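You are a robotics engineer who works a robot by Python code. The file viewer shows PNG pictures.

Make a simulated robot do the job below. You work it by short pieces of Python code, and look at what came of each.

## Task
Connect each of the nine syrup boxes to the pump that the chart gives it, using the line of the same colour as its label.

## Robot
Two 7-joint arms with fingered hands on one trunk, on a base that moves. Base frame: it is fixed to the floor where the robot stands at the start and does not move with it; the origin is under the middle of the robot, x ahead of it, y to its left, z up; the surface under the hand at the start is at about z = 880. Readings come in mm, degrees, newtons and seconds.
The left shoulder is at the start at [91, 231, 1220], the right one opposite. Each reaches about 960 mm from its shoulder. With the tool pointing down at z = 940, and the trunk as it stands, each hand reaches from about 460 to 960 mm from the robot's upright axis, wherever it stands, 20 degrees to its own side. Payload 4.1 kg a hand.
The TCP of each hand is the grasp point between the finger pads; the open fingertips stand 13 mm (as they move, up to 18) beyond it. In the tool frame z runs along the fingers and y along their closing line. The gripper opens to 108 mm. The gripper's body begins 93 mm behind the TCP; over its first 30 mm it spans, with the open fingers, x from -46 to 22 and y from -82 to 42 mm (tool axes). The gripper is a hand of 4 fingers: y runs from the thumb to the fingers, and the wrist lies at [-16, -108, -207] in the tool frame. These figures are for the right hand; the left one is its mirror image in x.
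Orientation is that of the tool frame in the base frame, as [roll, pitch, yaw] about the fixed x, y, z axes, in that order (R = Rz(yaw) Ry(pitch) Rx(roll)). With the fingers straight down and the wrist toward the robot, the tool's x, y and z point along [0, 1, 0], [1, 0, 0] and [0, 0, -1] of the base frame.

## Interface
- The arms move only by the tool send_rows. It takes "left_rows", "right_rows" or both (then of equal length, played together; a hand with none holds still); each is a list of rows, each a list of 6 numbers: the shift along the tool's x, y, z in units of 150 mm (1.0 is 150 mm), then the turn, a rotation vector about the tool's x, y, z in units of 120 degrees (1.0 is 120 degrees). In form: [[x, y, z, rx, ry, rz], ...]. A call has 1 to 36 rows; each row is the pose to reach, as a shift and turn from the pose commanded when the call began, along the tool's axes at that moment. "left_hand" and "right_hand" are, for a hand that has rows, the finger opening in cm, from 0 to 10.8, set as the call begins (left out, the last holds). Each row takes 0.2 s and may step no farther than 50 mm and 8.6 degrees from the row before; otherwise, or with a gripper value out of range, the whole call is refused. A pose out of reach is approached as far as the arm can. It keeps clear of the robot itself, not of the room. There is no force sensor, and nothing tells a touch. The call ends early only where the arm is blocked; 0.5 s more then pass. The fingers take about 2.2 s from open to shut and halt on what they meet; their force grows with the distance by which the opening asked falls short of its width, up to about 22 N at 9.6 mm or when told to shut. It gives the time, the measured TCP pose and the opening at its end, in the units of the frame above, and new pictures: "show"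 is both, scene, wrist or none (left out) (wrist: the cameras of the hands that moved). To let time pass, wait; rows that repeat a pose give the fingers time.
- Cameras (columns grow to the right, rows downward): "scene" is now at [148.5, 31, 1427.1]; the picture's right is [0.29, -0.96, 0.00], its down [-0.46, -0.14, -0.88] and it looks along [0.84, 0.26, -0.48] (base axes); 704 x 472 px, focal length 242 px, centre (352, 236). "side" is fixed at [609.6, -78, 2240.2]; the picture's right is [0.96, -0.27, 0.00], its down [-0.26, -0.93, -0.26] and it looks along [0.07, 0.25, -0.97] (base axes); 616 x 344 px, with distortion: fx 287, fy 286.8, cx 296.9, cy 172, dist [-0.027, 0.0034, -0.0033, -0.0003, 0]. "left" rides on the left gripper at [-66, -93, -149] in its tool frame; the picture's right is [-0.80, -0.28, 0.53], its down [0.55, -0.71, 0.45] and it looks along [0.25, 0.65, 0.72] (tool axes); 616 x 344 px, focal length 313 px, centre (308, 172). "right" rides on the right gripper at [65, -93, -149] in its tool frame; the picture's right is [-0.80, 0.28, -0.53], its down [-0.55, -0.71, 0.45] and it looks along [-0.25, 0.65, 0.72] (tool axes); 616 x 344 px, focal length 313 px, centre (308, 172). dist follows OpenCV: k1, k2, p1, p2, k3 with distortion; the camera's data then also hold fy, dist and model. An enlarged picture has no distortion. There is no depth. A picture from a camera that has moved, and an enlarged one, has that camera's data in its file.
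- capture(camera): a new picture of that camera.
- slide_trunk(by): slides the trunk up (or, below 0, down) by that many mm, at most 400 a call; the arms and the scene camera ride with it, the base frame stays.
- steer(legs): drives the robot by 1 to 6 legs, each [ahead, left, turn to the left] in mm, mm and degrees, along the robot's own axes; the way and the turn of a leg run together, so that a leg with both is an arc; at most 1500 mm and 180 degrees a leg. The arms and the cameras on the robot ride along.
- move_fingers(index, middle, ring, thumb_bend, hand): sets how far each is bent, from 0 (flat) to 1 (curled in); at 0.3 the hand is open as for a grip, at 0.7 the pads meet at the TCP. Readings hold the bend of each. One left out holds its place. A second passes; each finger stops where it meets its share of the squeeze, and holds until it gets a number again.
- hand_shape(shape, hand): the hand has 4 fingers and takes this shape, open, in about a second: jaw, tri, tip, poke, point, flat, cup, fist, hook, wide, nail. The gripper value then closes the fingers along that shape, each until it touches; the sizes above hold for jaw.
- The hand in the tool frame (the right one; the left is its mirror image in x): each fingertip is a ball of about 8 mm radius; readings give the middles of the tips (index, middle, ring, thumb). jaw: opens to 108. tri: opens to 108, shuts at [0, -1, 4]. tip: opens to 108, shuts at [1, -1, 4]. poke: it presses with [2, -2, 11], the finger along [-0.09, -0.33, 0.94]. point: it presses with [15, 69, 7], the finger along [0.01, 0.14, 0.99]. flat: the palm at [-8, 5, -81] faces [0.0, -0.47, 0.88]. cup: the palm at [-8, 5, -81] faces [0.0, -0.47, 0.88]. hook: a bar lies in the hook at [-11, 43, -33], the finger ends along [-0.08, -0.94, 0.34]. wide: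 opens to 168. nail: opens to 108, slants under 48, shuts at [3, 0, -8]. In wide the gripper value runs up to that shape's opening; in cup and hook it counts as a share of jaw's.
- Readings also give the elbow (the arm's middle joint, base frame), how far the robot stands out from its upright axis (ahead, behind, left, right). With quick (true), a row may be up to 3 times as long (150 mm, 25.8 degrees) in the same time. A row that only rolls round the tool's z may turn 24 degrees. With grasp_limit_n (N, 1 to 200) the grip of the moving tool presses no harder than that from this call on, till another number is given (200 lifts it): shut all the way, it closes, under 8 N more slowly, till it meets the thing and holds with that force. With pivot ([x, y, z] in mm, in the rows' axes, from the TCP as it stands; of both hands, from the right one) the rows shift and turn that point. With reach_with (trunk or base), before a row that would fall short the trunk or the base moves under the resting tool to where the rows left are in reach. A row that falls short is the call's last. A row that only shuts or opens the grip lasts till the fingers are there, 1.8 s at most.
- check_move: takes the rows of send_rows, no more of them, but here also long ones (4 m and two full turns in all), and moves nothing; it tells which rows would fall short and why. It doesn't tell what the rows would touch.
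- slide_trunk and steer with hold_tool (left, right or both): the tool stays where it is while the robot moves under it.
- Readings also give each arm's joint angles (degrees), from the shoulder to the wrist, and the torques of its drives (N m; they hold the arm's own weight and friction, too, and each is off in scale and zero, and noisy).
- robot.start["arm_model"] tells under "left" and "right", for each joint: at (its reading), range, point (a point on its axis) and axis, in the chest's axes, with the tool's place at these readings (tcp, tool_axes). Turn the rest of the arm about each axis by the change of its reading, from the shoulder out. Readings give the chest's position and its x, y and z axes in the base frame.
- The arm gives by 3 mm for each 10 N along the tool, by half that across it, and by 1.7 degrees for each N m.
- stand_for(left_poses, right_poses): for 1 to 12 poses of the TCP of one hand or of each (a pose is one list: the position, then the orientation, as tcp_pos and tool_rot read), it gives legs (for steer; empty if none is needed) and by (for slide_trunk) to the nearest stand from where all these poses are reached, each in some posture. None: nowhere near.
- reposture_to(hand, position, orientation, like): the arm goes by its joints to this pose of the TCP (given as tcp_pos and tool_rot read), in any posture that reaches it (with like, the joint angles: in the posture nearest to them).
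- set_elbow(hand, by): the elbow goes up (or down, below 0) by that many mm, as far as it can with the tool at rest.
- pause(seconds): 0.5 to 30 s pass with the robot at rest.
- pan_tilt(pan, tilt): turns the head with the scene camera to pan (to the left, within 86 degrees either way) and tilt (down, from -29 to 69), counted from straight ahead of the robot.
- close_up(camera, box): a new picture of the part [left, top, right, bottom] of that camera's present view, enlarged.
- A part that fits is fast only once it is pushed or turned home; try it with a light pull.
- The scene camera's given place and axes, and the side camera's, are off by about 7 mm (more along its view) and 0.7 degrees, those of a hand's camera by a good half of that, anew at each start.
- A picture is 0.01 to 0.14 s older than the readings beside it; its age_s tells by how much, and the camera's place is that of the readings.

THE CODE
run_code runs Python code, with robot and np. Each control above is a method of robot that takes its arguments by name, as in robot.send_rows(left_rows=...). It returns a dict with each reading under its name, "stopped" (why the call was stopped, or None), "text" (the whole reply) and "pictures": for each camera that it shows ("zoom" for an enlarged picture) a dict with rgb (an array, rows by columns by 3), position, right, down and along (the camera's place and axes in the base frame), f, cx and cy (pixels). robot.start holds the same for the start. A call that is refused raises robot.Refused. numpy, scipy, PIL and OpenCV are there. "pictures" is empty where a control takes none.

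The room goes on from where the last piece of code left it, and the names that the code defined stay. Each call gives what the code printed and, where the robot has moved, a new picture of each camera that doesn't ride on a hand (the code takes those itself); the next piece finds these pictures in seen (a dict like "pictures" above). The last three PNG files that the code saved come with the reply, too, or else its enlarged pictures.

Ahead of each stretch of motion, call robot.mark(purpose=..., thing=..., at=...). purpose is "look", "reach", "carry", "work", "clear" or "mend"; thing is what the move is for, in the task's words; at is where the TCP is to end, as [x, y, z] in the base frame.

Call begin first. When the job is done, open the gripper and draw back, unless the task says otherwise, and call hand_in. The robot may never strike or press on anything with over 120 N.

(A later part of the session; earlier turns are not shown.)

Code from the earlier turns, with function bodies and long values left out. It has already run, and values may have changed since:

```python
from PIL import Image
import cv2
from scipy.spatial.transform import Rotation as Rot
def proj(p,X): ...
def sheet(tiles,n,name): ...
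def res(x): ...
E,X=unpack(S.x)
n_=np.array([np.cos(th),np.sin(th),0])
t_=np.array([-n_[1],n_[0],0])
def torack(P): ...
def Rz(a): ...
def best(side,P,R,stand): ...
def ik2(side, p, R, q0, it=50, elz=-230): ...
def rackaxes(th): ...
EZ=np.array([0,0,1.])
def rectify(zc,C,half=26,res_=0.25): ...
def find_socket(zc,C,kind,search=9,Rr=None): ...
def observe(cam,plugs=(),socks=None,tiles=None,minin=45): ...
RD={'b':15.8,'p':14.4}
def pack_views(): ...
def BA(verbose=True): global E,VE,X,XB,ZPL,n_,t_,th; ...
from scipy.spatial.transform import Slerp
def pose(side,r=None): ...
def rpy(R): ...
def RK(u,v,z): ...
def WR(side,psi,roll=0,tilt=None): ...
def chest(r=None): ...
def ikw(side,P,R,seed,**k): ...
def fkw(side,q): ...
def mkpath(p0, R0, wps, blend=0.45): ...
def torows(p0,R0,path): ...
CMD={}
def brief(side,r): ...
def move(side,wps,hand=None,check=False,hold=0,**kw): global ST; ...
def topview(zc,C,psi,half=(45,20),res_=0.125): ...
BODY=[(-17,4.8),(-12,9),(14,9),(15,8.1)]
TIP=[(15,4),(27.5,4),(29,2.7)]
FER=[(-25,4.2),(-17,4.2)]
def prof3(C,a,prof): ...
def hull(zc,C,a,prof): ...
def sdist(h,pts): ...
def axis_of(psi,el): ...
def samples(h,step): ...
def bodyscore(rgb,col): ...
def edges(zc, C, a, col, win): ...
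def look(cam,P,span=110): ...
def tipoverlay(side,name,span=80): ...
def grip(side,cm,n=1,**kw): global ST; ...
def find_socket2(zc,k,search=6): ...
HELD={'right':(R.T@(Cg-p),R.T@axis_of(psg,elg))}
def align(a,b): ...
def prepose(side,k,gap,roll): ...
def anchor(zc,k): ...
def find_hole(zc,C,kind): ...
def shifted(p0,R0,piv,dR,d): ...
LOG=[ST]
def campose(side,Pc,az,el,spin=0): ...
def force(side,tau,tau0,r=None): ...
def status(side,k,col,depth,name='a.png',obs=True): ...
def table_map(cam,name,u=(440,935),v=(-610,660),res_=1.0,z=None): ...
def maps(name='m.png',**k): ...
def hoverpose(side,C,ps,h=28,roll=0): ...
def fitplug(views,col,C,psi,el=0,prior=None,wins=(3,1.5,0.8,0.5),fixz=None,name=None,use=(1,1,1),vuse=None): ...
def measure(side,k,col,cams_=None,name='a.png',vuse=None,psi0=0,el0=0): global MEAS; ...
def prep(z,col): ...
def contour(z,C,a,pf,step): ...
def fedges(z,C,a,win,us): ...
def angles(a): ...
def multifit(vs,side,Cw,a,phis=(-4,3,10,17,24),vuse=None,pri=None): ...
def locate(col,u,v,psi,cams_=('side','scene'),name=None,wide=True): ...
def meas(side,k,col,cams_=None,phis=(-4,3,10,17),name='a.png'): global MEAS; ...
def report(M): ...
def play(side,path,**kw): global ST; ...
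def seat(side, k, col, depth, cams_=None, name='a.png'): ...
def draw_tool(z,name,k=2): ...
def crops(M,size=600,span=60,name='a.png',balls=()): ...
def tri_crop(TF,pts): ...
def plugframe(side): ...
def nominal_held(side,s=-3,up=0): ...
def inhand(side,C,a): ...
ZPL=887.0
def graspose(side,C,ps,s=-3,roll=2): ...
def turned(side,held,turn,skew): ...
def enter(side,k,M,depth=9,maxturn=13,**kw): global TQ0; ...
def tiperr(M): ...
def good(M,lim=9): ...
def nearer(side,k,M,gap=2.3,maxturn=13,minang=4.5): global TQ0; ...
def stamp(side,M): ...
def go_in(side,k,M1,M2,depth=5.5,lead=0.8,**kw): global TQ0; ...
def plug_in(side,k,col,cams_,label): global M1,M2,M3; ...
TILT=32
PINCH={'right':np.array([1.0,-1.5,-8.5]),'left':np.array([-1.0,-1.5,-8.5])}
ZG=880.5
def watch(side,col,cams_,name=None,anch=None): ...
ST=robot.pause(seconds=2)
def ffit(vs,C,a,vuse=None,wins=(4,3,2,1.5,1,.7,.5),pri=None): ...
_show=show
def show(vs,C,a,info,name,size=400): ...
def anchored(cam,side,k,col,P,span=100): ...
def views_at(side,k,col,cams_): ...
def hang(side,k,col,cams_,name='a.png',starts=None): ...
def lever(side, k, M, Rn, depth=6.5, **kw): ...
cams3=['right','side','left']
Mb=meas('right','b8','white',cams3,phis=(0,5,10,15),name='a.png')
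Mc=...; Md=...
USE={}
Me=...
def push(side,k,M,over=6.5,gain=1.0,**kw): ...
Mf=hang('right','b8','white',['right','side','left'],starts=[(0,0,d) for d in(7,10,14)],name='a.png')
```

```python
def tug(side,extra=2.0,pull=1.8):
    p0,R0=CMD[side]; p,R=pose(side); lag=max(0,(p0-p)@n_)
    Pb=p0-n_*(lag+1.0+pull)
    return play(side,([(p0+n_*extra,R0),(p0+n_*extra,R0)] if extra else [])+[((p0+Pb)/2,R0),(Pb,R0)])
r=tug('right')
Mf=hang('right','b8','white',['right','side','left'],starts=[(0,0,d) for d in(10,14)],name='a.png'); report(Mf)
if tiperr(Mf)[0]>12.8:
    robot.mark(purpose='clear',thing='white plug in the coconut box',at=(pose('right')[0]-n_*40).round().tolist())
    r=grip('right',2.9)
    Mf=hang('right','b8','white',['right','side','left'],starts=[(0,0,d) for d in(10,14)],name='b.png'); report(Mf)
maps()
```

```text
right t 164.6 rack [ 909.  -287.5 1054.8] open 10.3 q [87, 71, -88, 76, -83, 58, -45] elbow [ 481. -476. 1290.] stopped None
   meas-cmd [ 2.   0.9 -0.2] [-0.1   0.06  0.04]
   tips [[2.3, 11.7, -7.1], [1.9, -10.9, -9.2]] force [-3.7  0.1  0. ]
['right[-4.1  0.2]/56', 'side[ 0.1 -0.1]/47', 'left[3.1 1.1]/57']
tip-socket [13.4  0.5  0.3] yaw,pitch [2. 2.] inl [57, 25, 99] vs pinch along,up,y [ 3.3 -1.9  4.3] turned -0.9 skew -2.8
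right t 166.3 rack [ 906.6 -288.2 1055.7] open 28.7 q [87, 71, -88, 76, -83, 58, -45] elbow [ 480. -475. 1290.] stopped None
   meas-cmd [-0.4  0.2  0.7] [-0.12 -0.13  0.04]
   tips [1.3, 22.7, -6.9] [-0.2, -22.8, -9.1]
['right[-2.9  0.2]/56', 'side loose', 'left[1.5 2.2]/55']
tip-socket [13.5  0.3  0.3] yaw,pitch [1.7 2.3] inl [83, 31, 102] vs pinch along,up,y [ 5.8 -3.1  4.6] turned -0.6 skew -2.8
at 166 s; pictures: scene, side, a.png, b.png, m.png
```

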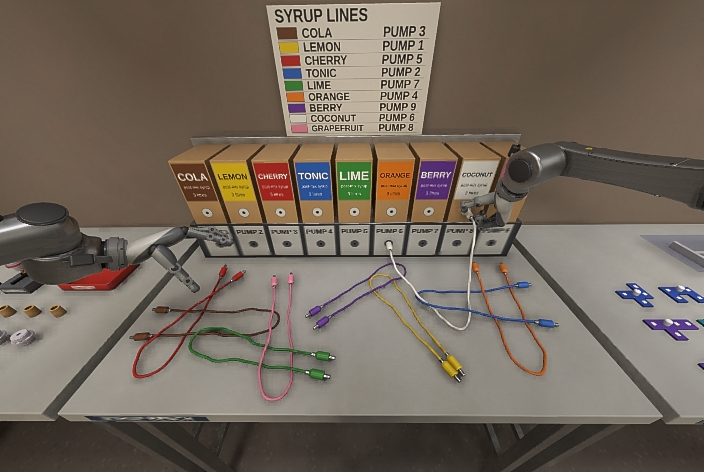

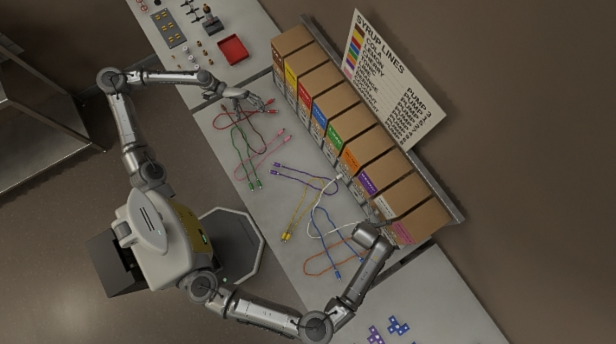

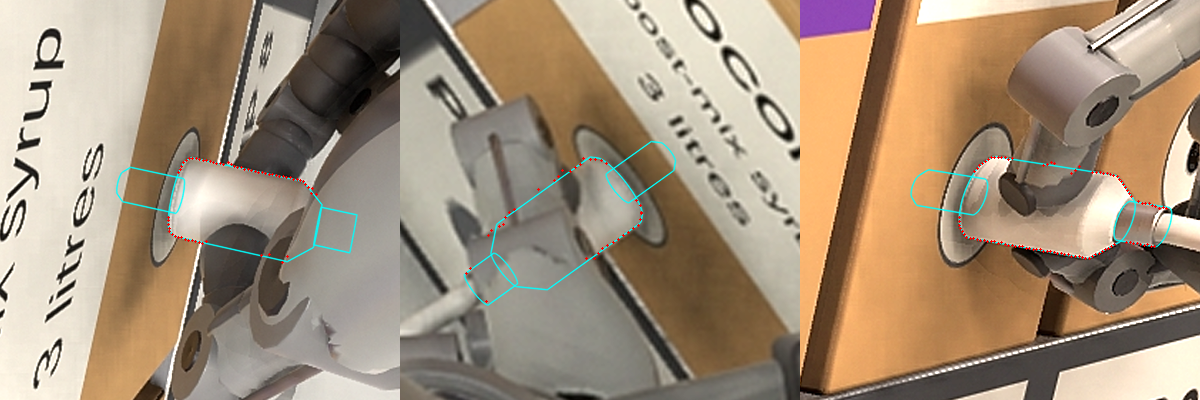

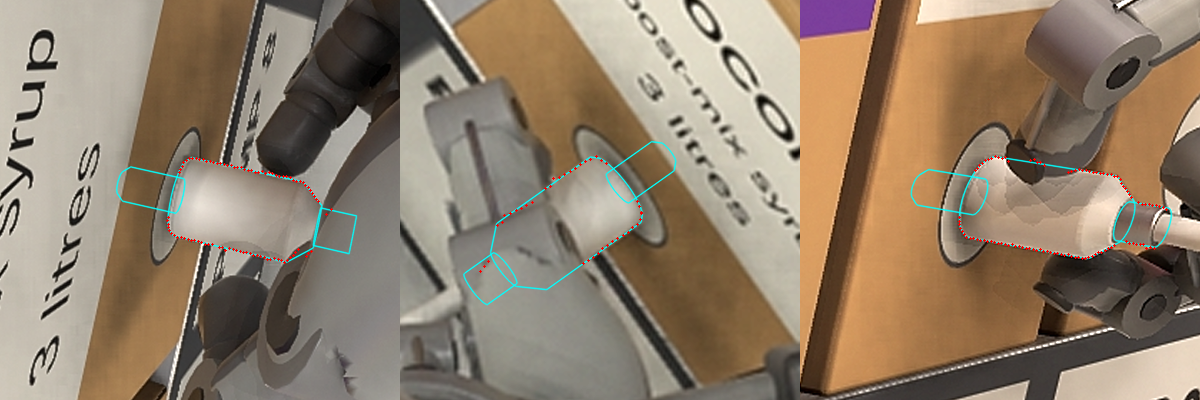

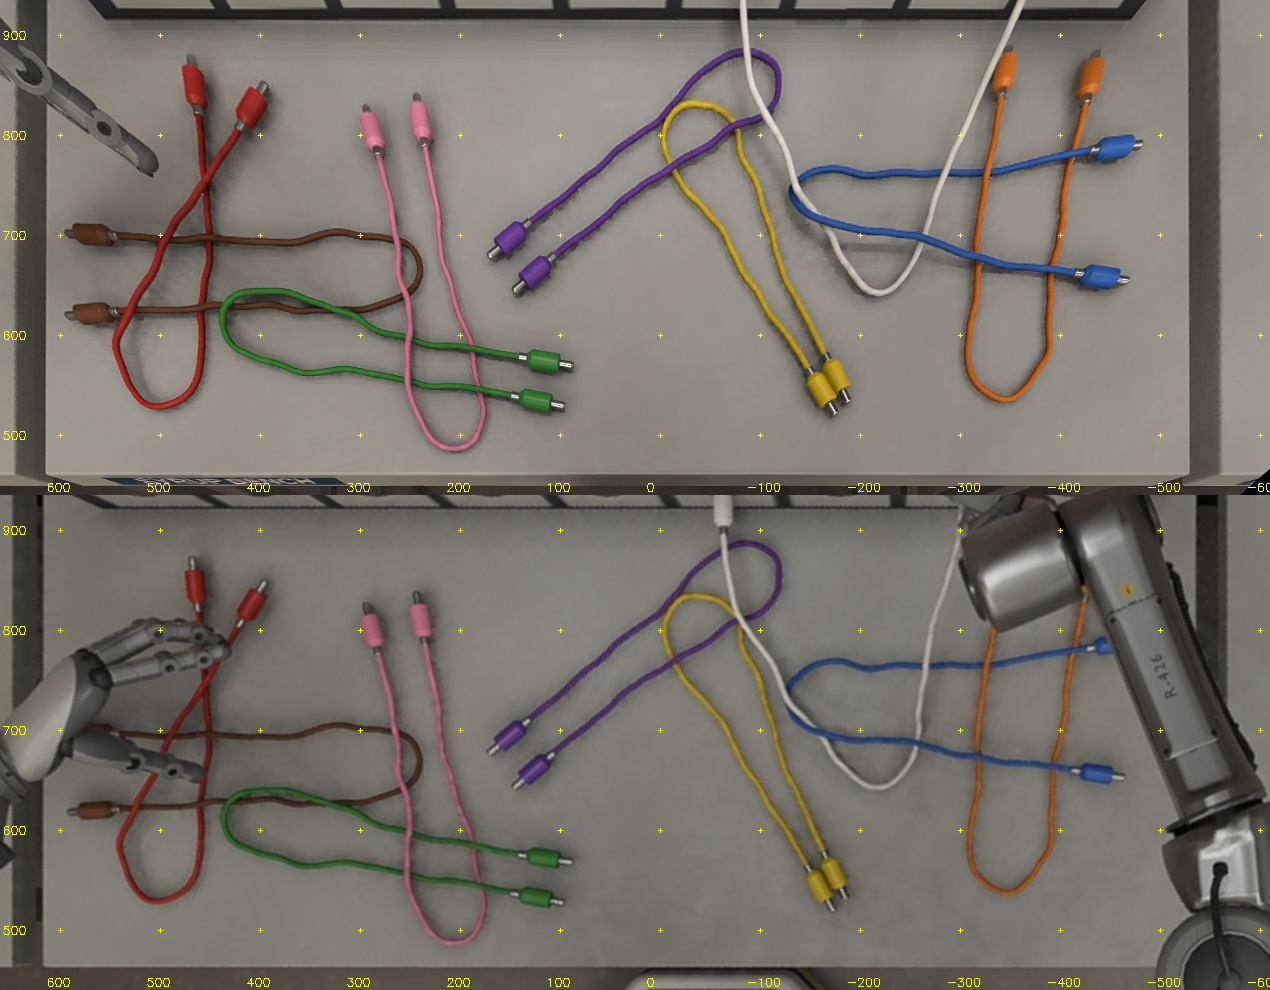

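```python
def panel(Ms,name='a.png',size=260):
    rows=[]
    for M in Ms:
        if M is None: continue
        show(M['vs'],M['C'],M['a'],M['info'],'tmp.png',size); im=np.array(Image.open('tmp.png')); rows.append(im)
    W=max(r.shape[1] for r in rows); import os; os.remove('tmp.png')
    Image.fromarray(np.vstack([np.pad(r,((0,0),(0,W-r.shape[1]),(0,0))) for r in rows])).save(name)
def line(M): print('  ',M['used'],'| tip',tiperr(M).round(1),'yaw,pitch',np.round(angles(M['a']),1),'inl',M['inl'],M['txt'])
def brief(side,r):
    p,R=pose(side,r); print(side,'t',r['time_s'],'at',torack(p).round(1),'lag',torack(p-CMD[side][0]).round(1),'open',r[side+'_opening'],'q',np.round(r[side+'_joint angles']).astype(int).tolist(),r['stopped'] or '')
def offang(M): return np.degrees(np.arccos(M['a']@n_))
def turn_of(side,M):
    A,U=plugframe(side); at=pose(side)[1].T@M['a']; return np.degrees(np.arctan2(at@U,at@A))
def find_hole_and_enter(side,k,col,cams_,label,phis=(-3,3,10,17)):
    # returns the last measurement; tip in the hole if all went well
    global MS
    M1=stamp(side,meas(side,k,col,cams_,phis=phis)); MS=[M1]
    if not good(M1,14): return None
    robot.mark(purpose='work',thing=label,at=(X[k]-n_*15).round().tolist())
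    e=tiperr(M1); Ma=Mb=M1
    if turn_of(side,M1)>4 or np.hypot(e[1],e[2])>4 or offang(M1)>7:
        nearer(side,k,M1,gap=2.8,maxturn=2.5,minang=4)
        Mb=stamp(side,meas(side,k,col,cams_,phis=(0,4,9))); MS.append(Mb)
        if not good(Mb,7) or offang(Mb)>29: return None
    go_in(side,k,Ma,Mb,depth=6 if offang(Mb)<8 else 3.0)
    M3=hang(side,k,col,cams_,starts=[(*angles(Mb['a']),d) for d in(0,3,6)]); MS.append(M3); return M3
def home(side,k,col,cams_,M,Rn=None):
    e=tiperr(M)
    if e[0]<0.9 or np.hypot(e[1],e[2])>2.8: return None
    if offang(M)>8 or e[0]<3.5:
        lever(side,k,M,CMD[side][1] if Rn is None else Rn)
        M=hang(side,k,col,cams_,starts=[(ps_,el_,d) for d in(1,6) for ps_,el_ in((0,0),angles(M['a']))]); MS.append(M); e=tiperr(M)
        if e[0]<3.5 or np.hypot(e[1],e[2])>2.5: return None
    push(side,k,M,over=7.5)
    M=hang(side,k,col,cams_,starts=[(0,0,d) for d in(7,10,14)]); MS.append(M)
    if tiperr(M)[0]<12.8: return None
    tug(side,extra=1.0)
    M=hang(side,k,col,cams_,starts=[(0,0,d) for d in(10,14)]); MS.append(M)
    return M if tiperr(M)[0]>12.8 else None
def summary(name='a.png',idx=None):
    for M in MS: line(M)
    panel([MS[i] for i in idx] if idx else (MS if len(MS)<4 else [MS[0],MS[-3],MS[-1]]),name)
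def pick(side,col,C,ps,pre,opening=None,s=-5,label=''):
    G,Rg=graspose(side,C,ps,s=s,roll=0); a=axis_of(ps,0)
    wps=pre(G,Rg,a)+[(G+EZ*19-a*1,Rg,20),(G,Rg,7)]
    robot.mark(purpose='reach',thing=label,at=G.round().tolist())
    r=move(side,wps,hand=opening)
    if r['stopped']: return False
    vs=[prep(look(side,C,90),col)]; Cg,ag,inl,info=ffit(vs,C,a,pri=[(EZ,C,0.5),(EZ,None,0.02)]); p,R=pose(side)
    ct=R.T@(Cg-p)-PINCH[side]; A,U=plugframe(side); print('  before closing',inl,inhand(side,Cg,ag))
    global PK; PK=dict(vs=vs,C=Cg,a=ag,info=info)
    if inl[0]<50 or abs(ct@A+s)>4.5 or abs(ct[1])>5 or (p-CMD[side][0])[2]>4.2: return False
    r=grip(side,0.0,n=5); LOG.append(r)
    vs=[prep(look(side,Cg,90),col)]; p,R=pose(side); Cg,ag,inl,info=ffit(vs,Cg,R@A,pri=[(R[:,1],p+R@PINCH[side],1.0),(EZ,None,0.03)]); print('  held',inl,inhand(side,Cg,ag))
    PK=dict(vs=vs,C=Cg,a=ag,info=info); ct=R.T@(Cg-p)-PINCH[side]
    HELD[side]=turned(side,nominal_held(side,-(ct@A),-1.8),0,-2); HELD[side][0][1]+=1.5
    return inl[0]>50 and r[side+'_opening']>9
def simulate(side,wps,q=None,start=None):
    p0,R0=start or CMD[side]; q=np.array(ST[side+'_joint angles']) if q is None else q; worst=(0,99)
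    for p,R in mkpath(p0,R0,wps):
        q,e,m,el=ikw(side,p,R,q,it=14); worst=(max(worst[0],e),min(worst[1],m))
    print('sim',np.round(worst,1),q.round()); return q
C,ps=locate('orange',855,-427,-10,cams_=('scene','left'),name='a.png',wide=False)
C,ps=locate('orange',855,-427,-10,cams_=('scene',),wide=False)
```

```text
orange [ 852.9 -427.8  886.9] -11.8 inliers [57, 20]
orange [ 852.7 -427.7  887. ] -11.5 inliers [58]
at 166 s; pictures: a.png
```

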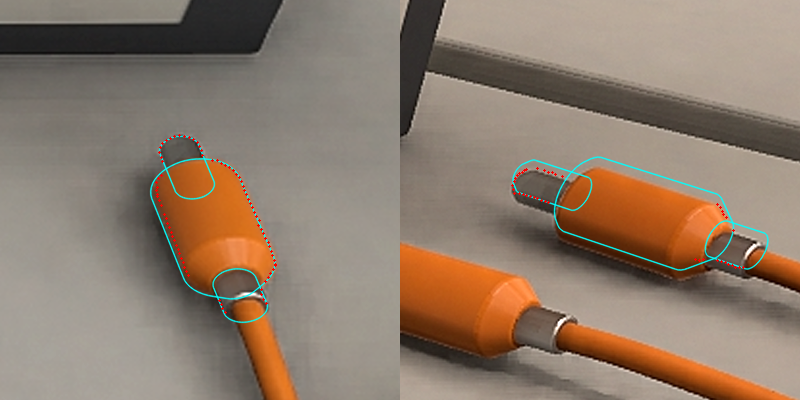

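```python
def colmask(rgb,col):
    hsv=cv2.cvtColor(cv2.GaussianBlur(rgb,(0,0),0.8),cv2.COLOR_RGB2HSV).astype(int); h,s,v=hsv[...,0],hsv[...,1],hsv[...,2]
    m={'red':((h<8)|(h>170))&(s>110),'brown':(h>=2)&(h<17)&(s>80)&(v<180),'pink':((h>148)|(h<4))&(s>42),'green':(h>38)&(h<85)&(s>60),
       'purple':(h>120)&(h<160)&(s>60),'yellow':(h>17)&(h<34)&(s>120),'orange':(h>=4)&(h<20)&(s>135),'blue':(h>98)&(h<124)&(s>70)}[col]
    return (m&(v>25)).astype(np.uint8)
def fedges(z,C,a,win,us):
    sc=z['f']/((C-z['position'])@z['along']); H,W=z['rgb'].shape[:2]
    cs=[contour(z,C,a,pf,max(0.8*sc,2)) for pf in(BODY,TIP,FER)]; out=[]; ds=np.arange(-win*sc-2,win*sc+2.1,0.5)
    for i,oth in enumerate(((1,2),(0,),(0,))):
        if not us[i]: continue
        P3,P,N,_=cs[i]; ok=(P[:,0]>5)&(P[:,0]<W-5)&(P[:,1]>5)&(P[:,1]<H-5)
        for o in oth: ok&=(P@cs[o][3][0].T+cs[o][3][1]).max(1)>0.8*sc
        if i==2:
            ax=proj(z,C+a)-proj(z,C); ok&=np.abs(N@ax/np.linalg.norm(ax))<0.3
        P3,P,N=P3[ok],P[ok],N[ok]
        if len(P)==0: continue
        G=(P[:,None]+ds[None,:,None]*N[:,None]-0.5).astype(np.float32)
        pr=cv2.remap(z['G'],G[...,0],G[...,1],cv2.INTER_LINEAR,borderMode=cv2.BORDER_REPLICATE)
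        g=np.linalg.norm(np.gradient(pr,axis=1),axis=2)/1.7; g=np.minimum(g,4+0.1*g); thr=1.2
        if z['M'] is not None:
            d=(N[:,None]*2.5).astype(np.float32); Gi,Go=G-d,G+d
            mi=cv2.remap(z['M'],Gi[...,0],Gi[...,1],cv2.INTER_LINEAR); mo=cv2.remap(z['M'],Go[...,0],Go[...,1],cv2.INTER_LINEAR)
            g=g*mi*(1-0.5*mo) if i==0 else g*(1-0.6*mi)
        j=(g*np.exp(-0.5*(ds/(win*sc*0.9+1))**2)).argmax(1); k=g[np.arange(len(P)),j]>thr
        out.append((P3[k],P[k],N[k],ds[j][k],np.full(k.sum(),(1,0.8,0.6)[i]*(0.5 if(i and win>2 and z['M'] is not None) else 1)),np.full(k.sum(),i)))
    if not out or sum(len(o[0]) for o in out)==0: return None,sc,cs
    return [np.concatenate(x) for x in zip(*out)],sc,cs
C,ps=locate('orange',853,-427,-11,cams_=('scene',),wide=False,name='b.png')
p0,R0=CMD['right']
pre=lambda G,Rg,a:[(p0-R0[:,2]*38,R0,18),(RK(835,-440,1030),WR('right',-5,35),35),(G+EZ*60-a*8,WR('right',-10,5),30)]
G,Rg=graspose('right',C,ps,s=-5,roll=0); move('right',pre(G,Rg,axis_of(ps,0))+[(G,Rg,20)],check=True)
ok=pick('right','orange',C,ps,pre,label='outer orange plug (orange)'); print(ok); panel([PK],'a.png',400)
```

```text
orange [ 852.8 -428.   887. ] -11.4 inliers [90]
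14 every row is in reach
right fingertips at the last pose, as now bent (base frame): [[938.0, -188.0, 887.0], [904.0, -164.0, 919.0], [883.0, -162.0, 917.0], [932.0, -143.0, 888.0]]
right t 169.9 at [ 850.  -427.9  882.4] lag [-1.2  1.3  1.9] open 28.9 q [84, 62, -105, 81, -125, 75, -18] 
  before closing [120] vs pinch along,up,y [ 5.4 -3.   0.7] turned 0.1 skew -0.1
right t 171.4 at [ 851.6 -429.1  880.4] lag [ 0.4  0.1 -0.1] open 13.8 q [84, 62, -105, 81, -125, 75, -18] 
   tips [2.0, 13.7, -8.3] [0.7, -15.5, -9.0]
  held [98] vs pinch along,up,y [ 3.1 -1.4 -0.7] turned 0.7 skew -1.4
True
at 171 s; pictures: scene, side, b.png, a.png
```

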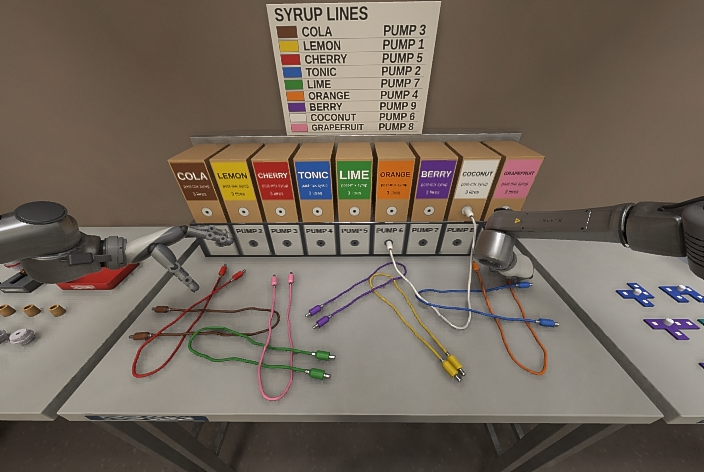

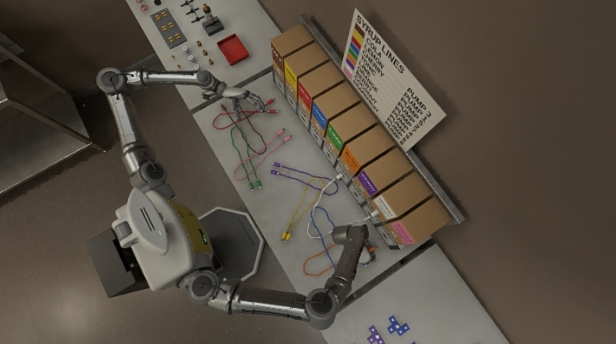

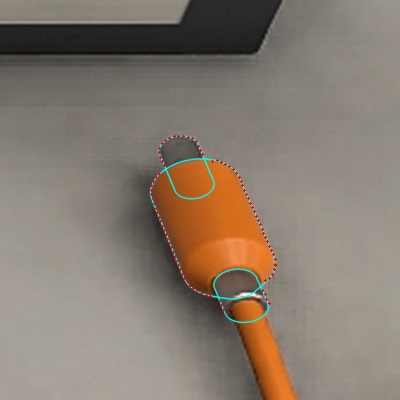

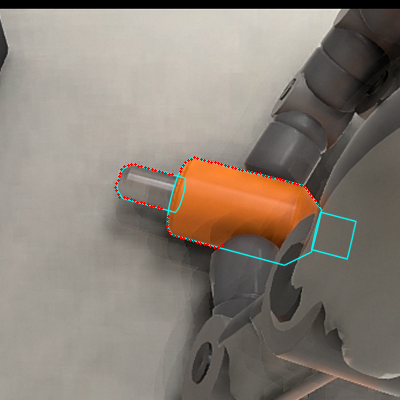

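```python
Pi,Ri=prepose('right','p4',7,35); p0,R0=CMD['right']
wps=[(p0+RK(-18,0,32),R0,16),(RK(715,-410,932),WR('right',5,8),32),(RK(685,-260,945),WR('right',35,15),36),(RK(715,0,945),WR('right',45,22),38),(Pi+RK(-60,-18,3),WR('right',12,32),34),(Pi,Ri,18)]
simulate('right',wps); r=move('right',wps,check=True)
if 'every row is in reach' in r['text']:
    robot.mark(purpose='carry',thing='orange plug to pump 4',at=(Pi+n_*21).round().tolist())
    r=move('right',wps); LOG.append(r)
    cams_=['right','side','left']
    M=find_hole_and_enter('right','p4','orange',cams_,'push the orange plug into pump 4')
    summary()
```

```text
sim [ 0.  18.5] [ 95.  12. -92.  51. -99.  70.  -7.]
27 every row is in reach
right fingertips at the last pose, as now bent (base frame): [[805.0, 393.0, 932.0], [774.0, 377.0, 971.0], [754.0, 377.0, 972.0], [798.0, 414.0, 948.0]]
right t 177.3 at [885.9 158.9 931.9] lag [-1.6  0.6 -0.9] open 14.0 q [93, 13, -87, 53, -105, 74, -7] 
right t 178.9 at [890.  158.7 931.9] lag [ 0.2  0.  -0.2] open 14.1 q [92, 11, -85, 47, -102, 76, -11] 
   tips [[3.4, 14.5, -7.7], [1.1, -14.9, -10.3]] force [-1.2 -0.3  0.7]
right t 180.4 at [895.  155.9 935. ] lag [-3.   0.1 -0.6] open 12.2 q [92, 11, -85, 45, -101, 76, -12] 
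   tips [[2.1, 13.8, -7.4], [1.0, -14.3, -8.7]] force [ 4.7  0.3 -1.1]
   ['right[-1.1 -1.3]/65', 'side[-0.2  0.3]/53', 'left[1.3 0.2]/47'] | tip [-5.6  0.7  2.9] yaw,pitch [0.8 6.1] inl [99, 23, 58] vs pinch along,up,y [ 6.2 -1.1  1.1] turned 4.8 skew -6.3
   ['right[-1.3  0.2]/65', 'side loose', 'left loose'] | tip [-2.2  2.  -2.9] yaw,pitch [ 3.1 -0.8] inl [94, 17, 67] vs pinch along,up,y [ 5.3 -3.   2.1] turned -0.1 skew -8.0
   ['right[-2.1 -1.5]/61', 'side loose', 'left loose'] | tip [ 4.4  0.5 -2.9] yaw,pitch [ 4.5 -3.2] inl [66, 3, 66] vs pinch along,up,y [ 7.1 -4.9  2.5] turned -3.0 skew -7.7
at 180 s; pictures: scene, side, a.png
```

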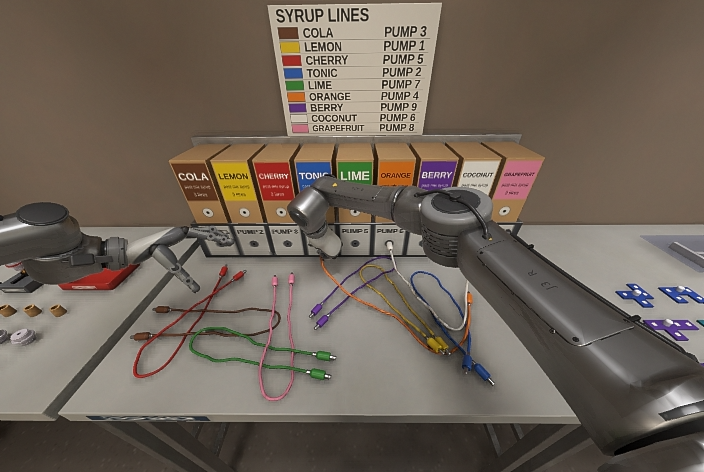

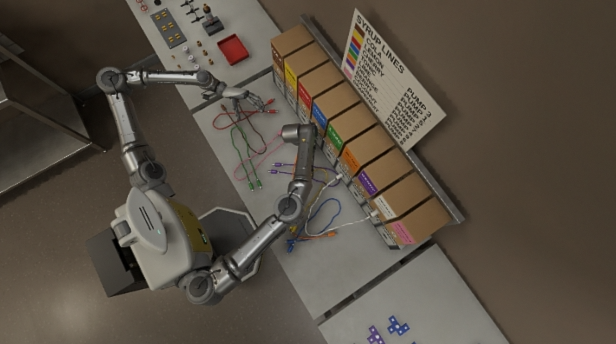

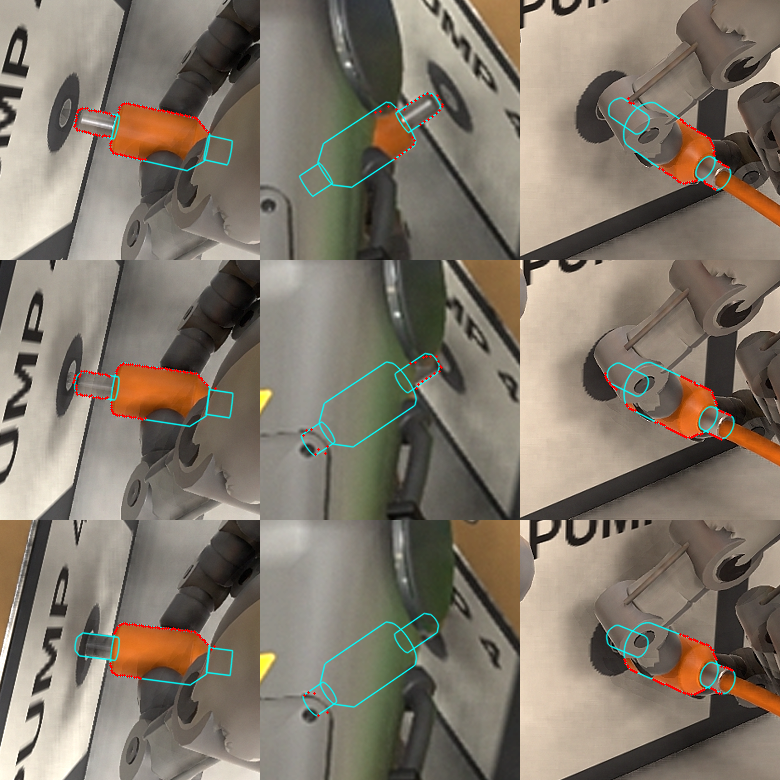

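```python
def closeups(cams_,P,span=60,name='a.png',size=500):
    T=[]
    for cam in cams_:
        z=look(cam,P,span); sc=z['f']/((P-z['position'])@z['along']); c=proj(z,P); k=size/(span*sc); h=size//2
        im=cv2.warpAffine(z['rgb'],np.array([[k,0,h-k*(c[0]-.5)],[0,k,h-k*(c[1]-.5)]]),(size,size),flags=cv2.INTER_CUBIC)
        T.append(np.clip(255*(im/255.)**0.65,0,255).astype(np.uint8))
    sheet(T,len(T),name)
closeups(['right','left','scene'],X['p4']-n_*14,70)
```

```text
at 180 s; pictures: a.png
```

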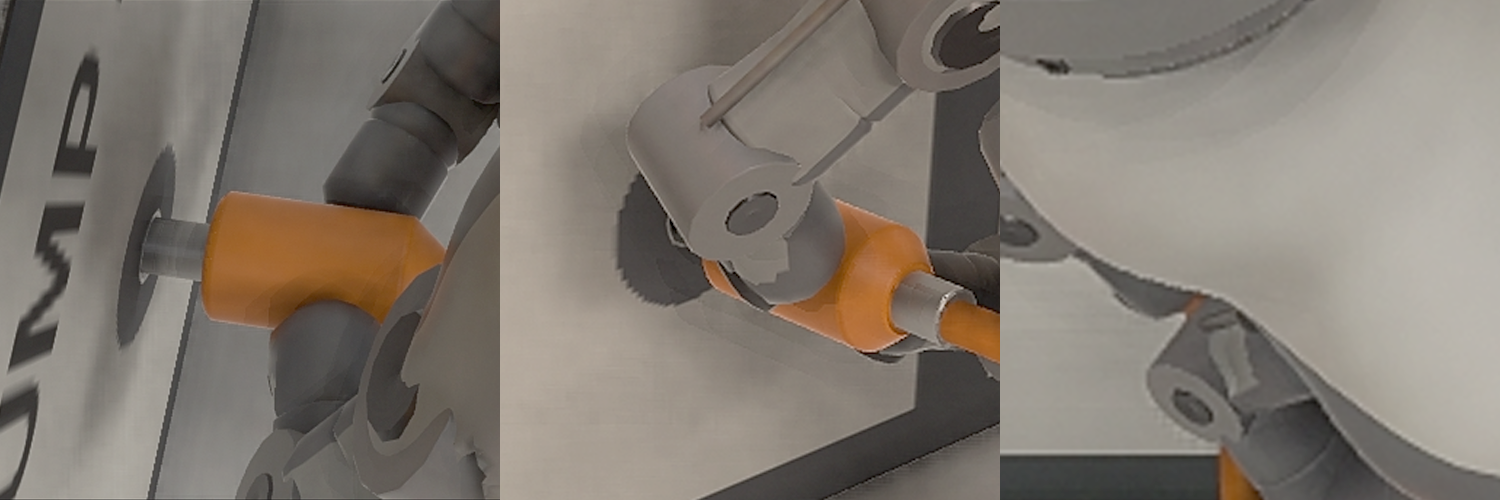

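```python
import inspect
_ffit=ffit
def ffit(vs,C,a,vuse=None,wins=(4,3,2,1.5,1,.7,.5),pri=None,hole=None):
    if hole is None: return _ffit(vs,C,a,vuse,wins,pri)
    return _ffit2(vs,C,a,vuse,wins,pri,hole)
def _ffit2(vs,C,a,vuse,wins,pri,hole):
    vuse=vuse or [z.get('use',(1,1,1)) for z in vs]; C0,a0=C.copy(),a.copy(); vs=[dict(z) for z in vs]
    lo=[i for i,z in enumerate(vs) if z.get('loose')]; nx=5+2*len(lo); sh=np.zeros((len(vs),2))
    for win in wins:
        b=np.cross(a,EZ); b/=np.linalg.norm(b); c=np.cross(a,b); Js=[];rs=[];info=[];cnt=[]
        for i,(z,us) in enumerate(zip(vs,vuse)):
            e,sc,cs=fedges(z,C,a,win,us); info.append((e,sc,cs,z))
            if e is None: cnt.append(np.zeros(0)+9); continue
            P3,P,N,d,w,_=e; q=P3-z['position']; dep=q@z['along']
            gx=(z['f']*z['right'][None]-(P[:,:1]-z['cx'])*z['along'][None])/dep[:,None]; gy=(z['f']*z['down'][None]-(P[:,1:]-z['cy'])*z['along'][None])/dep[:,None]
            g=N[:,:1]*gx+N[:,1:]*gy; ww=w/sc/(0.15+0.5/sc); Jv=np.zeros((len(d),nx))
            Jv[:,:5]=np.c_[g,(g*np.cross(b,P3-C)).sum(1),(g*np.cross(c,P3-C)).sum(1)]
            if i in lo: j=5+2*lo.index(i); Jv[:,j:j+2]=N*sc
            Js.append(Jv*ww[:,None]); rs.append(d*ww); cnt.append(d*ww)
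        J=np.vstack(Js); r=np.concatenate(rs); Jp=[];rp=[]; da=np.c_[np.cross(b,a),np.cross(c,a)]; Z=np.zeros(nx-5)
        for dv in np.eye(3): Jp+=[np.r_[dv,0,0,Z]/8,np.r_[0,0,0,dv@da,Z]/0.2]; rp+=[dv@(C0-C)/8,dv@(a0-a)/0.2]
        L=min((hole-C)@n_/(a@n_),29)
        for dv in(t_,EZ): Jp.append(np.r_[dv,L*dv@da,Z]/0.25); rp.append(dv@(hole-C-a*L)/0.25)
        for m,i in enumerate(lo):
            for k in(0,1): Jp.append(np.eye(nx)[5+2*m+k]/vs[i]['loose']); rp.append(-sh[i,k]/vs[i]['loose'])
        Jp,rp=np.array(Jp),np.array(rp); x=np.zeros(nx)
        for it in range(4):
            e_=r-J@x; cc=max(1,win*1.5)*np.where(e_<0,0.6,1); W=0.2/(1+(e_/cc)**2)
            x=np.linalg.solve(J.T@(J*W[:,None])+Jp.T@Jp,J.T@(W*r)+Jp.T@rp)
        C=C+x[:3]; a=Rot.from_rotvec(b*x[3]+c*x[4]).apply(a)
        for m,i in enumerate(lo): d=x[5+2*m:7+2*m]; sh[i]+=d; vs[i]['cx']+=d[0]*info[i][1]; vs[i]['cy']+=d[1]*info[i][1]
    return C,a,[int((np.abs(r_)<1).sum()) for r_ in cnt],info
def anchored(cam,side,k,col,P,span=100):
    z=look(cam,P,span); i=int(k[1]); ok_=('b' if k[0]=='p' else 'p')
    cand=[k]+([] if cam==side else [x for x in(ok_+str(i),k[0]+str(i-1),k[0]+str(i+1),ok_+str(i-1),ok_+str(i+1)) if x in X and x not in FULL][:3])
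    z['loose']={'side':0.4,'scene':0.6,side:1.2}.get(cam,2.5); txt=cam+' loose'
    for kk in cand:
        zz=z if kk==k else look(cam,X[kk],80); f=find_socket(zz,X[kk],kk[0],search=9)
        if f is not None and f['inl']>=(30 if cam=='side' else 42) and abs(f['r']-RD[kk[0]])<0.8:
            d0=X[kk]-z['position']; d1=f['P']-z['position']; A=align(d1/np.linalg.norm(d1),d0/np.linalg.norm(d0))
            for b in('right','down','along'): z[b]=A@z[b]
            txt='%s:%s/%d'%(cam,kk,f['inl']); z['loose']=0.5 if cam==side else(None if kk==k else 0.25); break
    if cam in USE: z['use']=USE[cam]
    return prep(z,col),txt
FULL={'p6','b8'}
def hang(side,k,col,cams_,name='a.png',starts=None,inhole=False):
    o=[anchored(cam,side,k,col,X[k]-n_*17,110) for cam in cams_]; vs=[x[0] for x in o]; out=[]
    for ps,el,dep in starts:
        a=axis_of(ps,el); out.append(ffit(vs,X[k]-a*(29-dep),a,vuse=[(1,0,1) if z.get('use',(1,))[0] else(0,0,0) for z in vs],wins=(4,3,2,1.5,1,.7,.5),hole=X[k] if inhole else None))
    C,a,inl,info=max(out,key=lambda o:sum(o[2])); p,R=pose(side); HELD[side]=(R.T@(C-p),R.T@a)
    return dict(C=C,a=a,inl=inl,vs=vs,info=info,used=[x[1] for x in o],txt=inhand(side,C,a),k=k,name=name)
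def home(side,k,col,cams_,M,Rn=None):
    e=tiperr(M)
    if e[0]<0.9 or np.hypot(e[1],e[2])>2.8: return None
    if offang(M)>9 or e[0]<3.0:
        lever(side,k,M,CMD[side][1] if Rn is None else Rn)
        M=hang(side,k,col,cams_,starts=[(ps_,el_,d) for d in(1,6) for ps_,el_ in((0,0),angles(M['a']))]); MS.append(M); e=tiperr(M)
        if e[0]<3.5 or np.hypot(e[1],e[2])>2.5: return None
    push(side,k,M,over=7.5)
    M=hang(side,k,col,cams_,starts=[(0,0,d) for d in(7,10,14)],inhole=True); MS.append(M)
    if tiperr(M)[0]<12.8: return None
    tug(side,extra=1.0)
    M=hang(side,k,col,cams_,starts=[(0,0,d) for d in(10,14)],inhole=True); MS.append(M)
    return M if tiperr(M)[0]>12.8 else None
cams_=['right','left']
M=hang('right','p4','orange',cams_,starts=[(3,0,4.5),(3,4,4.5)],inhole=True); MS=[M]
M=home('right','p4','orange',cams_,M); summary(); print(M is not None)
```

```text
right t 181.9 at [906.7 159.6 932.5] lag [-5.9  2.  -1. ] open 12.1 q [92, 9, -84, 40, -101, 75, -16] 
   tips [[3.3, 14.1, -8.6], [1.1, -13.5, -10.2]] force [16.7  1.6  0.7]
right t 183.2 at [905.1 157.7 933.8] lag [1.2 0.1 0.3] open 11.6 q [92, 9, -85, 42, -101, 76, -14] 
   tips [[5.5, 12.4, -7.4], [0.9, -11.9, -9.3]] force [-0.8  0.4  0.6]
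   ['right:p4/57', 'left:b4/72'] | tip [ 4.4  0.2 -0.3] yaw,pitch [ 3.6 -4.1] inl [55, 66] vs pinch along,up,y [ 6.8 -2.5  0.6] turned -3.2 skew -6.5
   ['right:p4/50', 'left:b4/72'] | tip [13.8  0.2 -0.3] yaw,pitch [ 1.1 -1.2] inl [52, 63] vs pinch along,up,y [ 4.4 -0.3  2.2] turned 0.8 skew -6.3
   ['right:p4/45', 'left:b4/72'] | tip [13.9  0.5  0.2] yaw,pitch [2.2 0.8] inl [55, 55] vs pinch along,up,y [ 6.2 -2.7  1.8] turned 1.8 skew -8.6
True
at 183 s; pictures: scene, side, a.png
```

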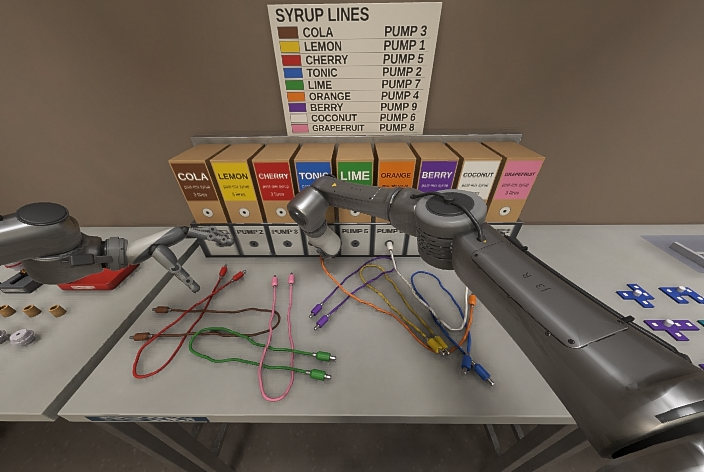

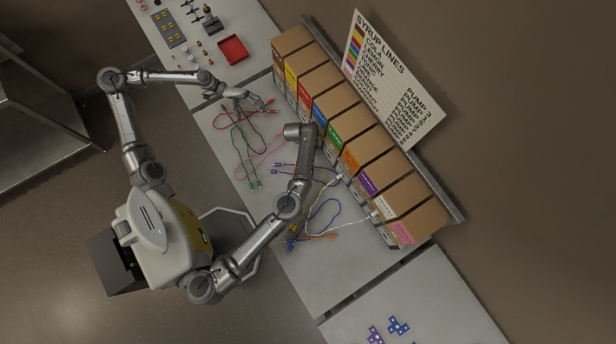

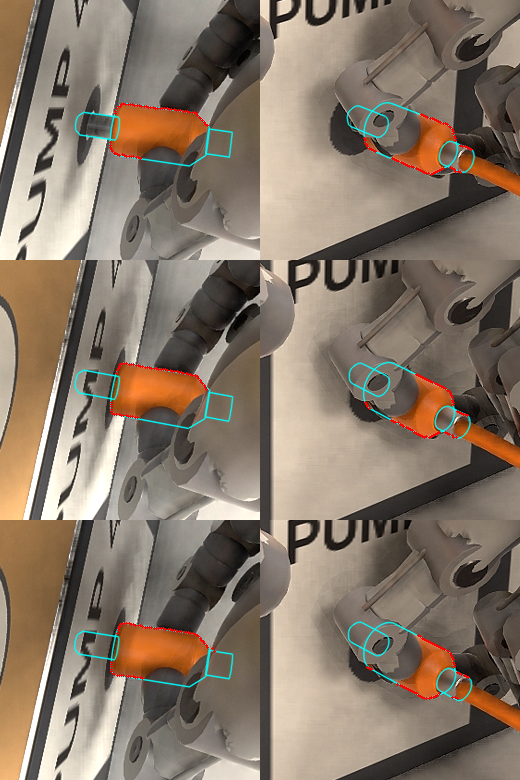

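```python
p0,R0=CMD['right']
tgt=p0-R0[:,2]*38
robot.mark(purpose='clear',thing='orange plug in pump 4',at=[float(x) for x in tgt])
grip('right',2.9)
FULL.add('p4')
r=move('right',[(tgt,R0,20)])
print(torack(pose('right')[0]))
maps()
import inspect
```

```text
right t 184.7 at [903.9 158.2 933.6] lag [-0.   0.6  0.1] open 28.1 q [92, 10, -85, 42, -101, 76, -14] 
   tips [1.5, 22.0, -6.7] [0.3, -22.5, -7.9]
right t 185.6 at [883.9 142.1 962.4] lag [-1.3  1.7  0.6] open 28.3 q [94, 15, -85, 53, -101, 78, -9] 
[883.89  142.131 962.4  ]
at 186 s; pictures: scene, side, m.png
```

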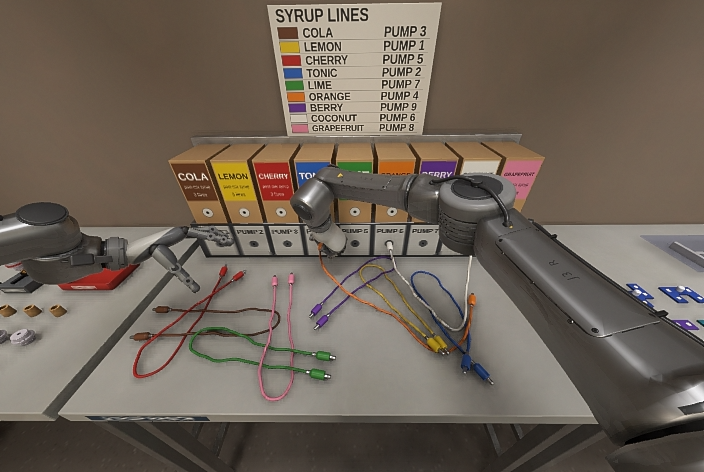

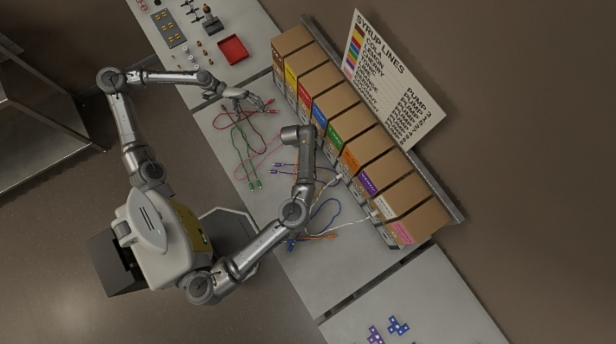

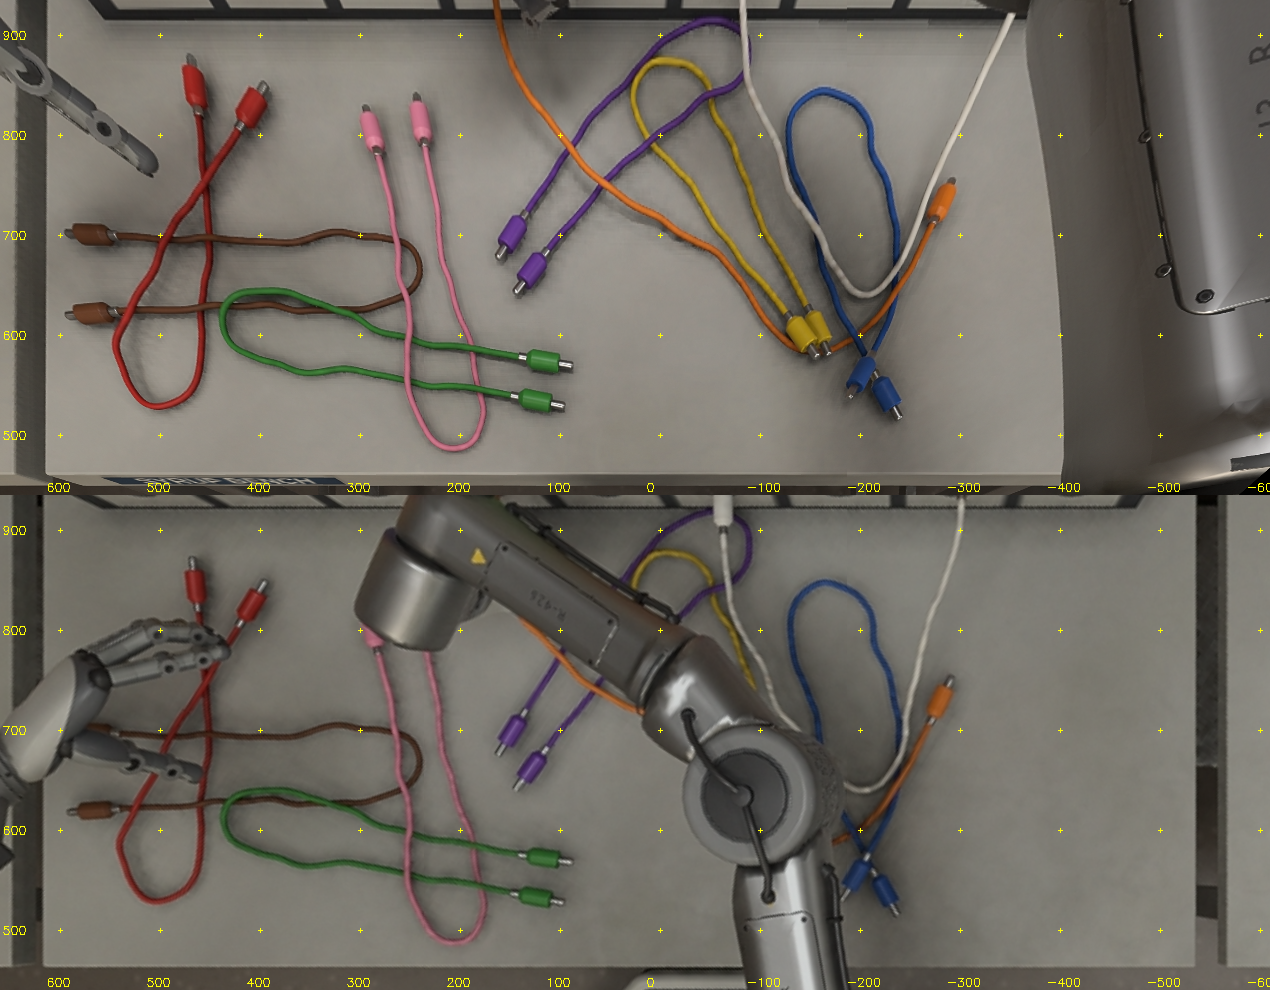

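```python
print(USE, PINCH, TILT, ZG)
closeups(['scene','side'],RK(640,-220,ZPL),280)
```

```text
{} {'right': array([ 1. , -1.5, -8.5]), 'left': array([-1. , -1.5, -8.5])} 32 880.5
at 186 s; pictures: a.png
```

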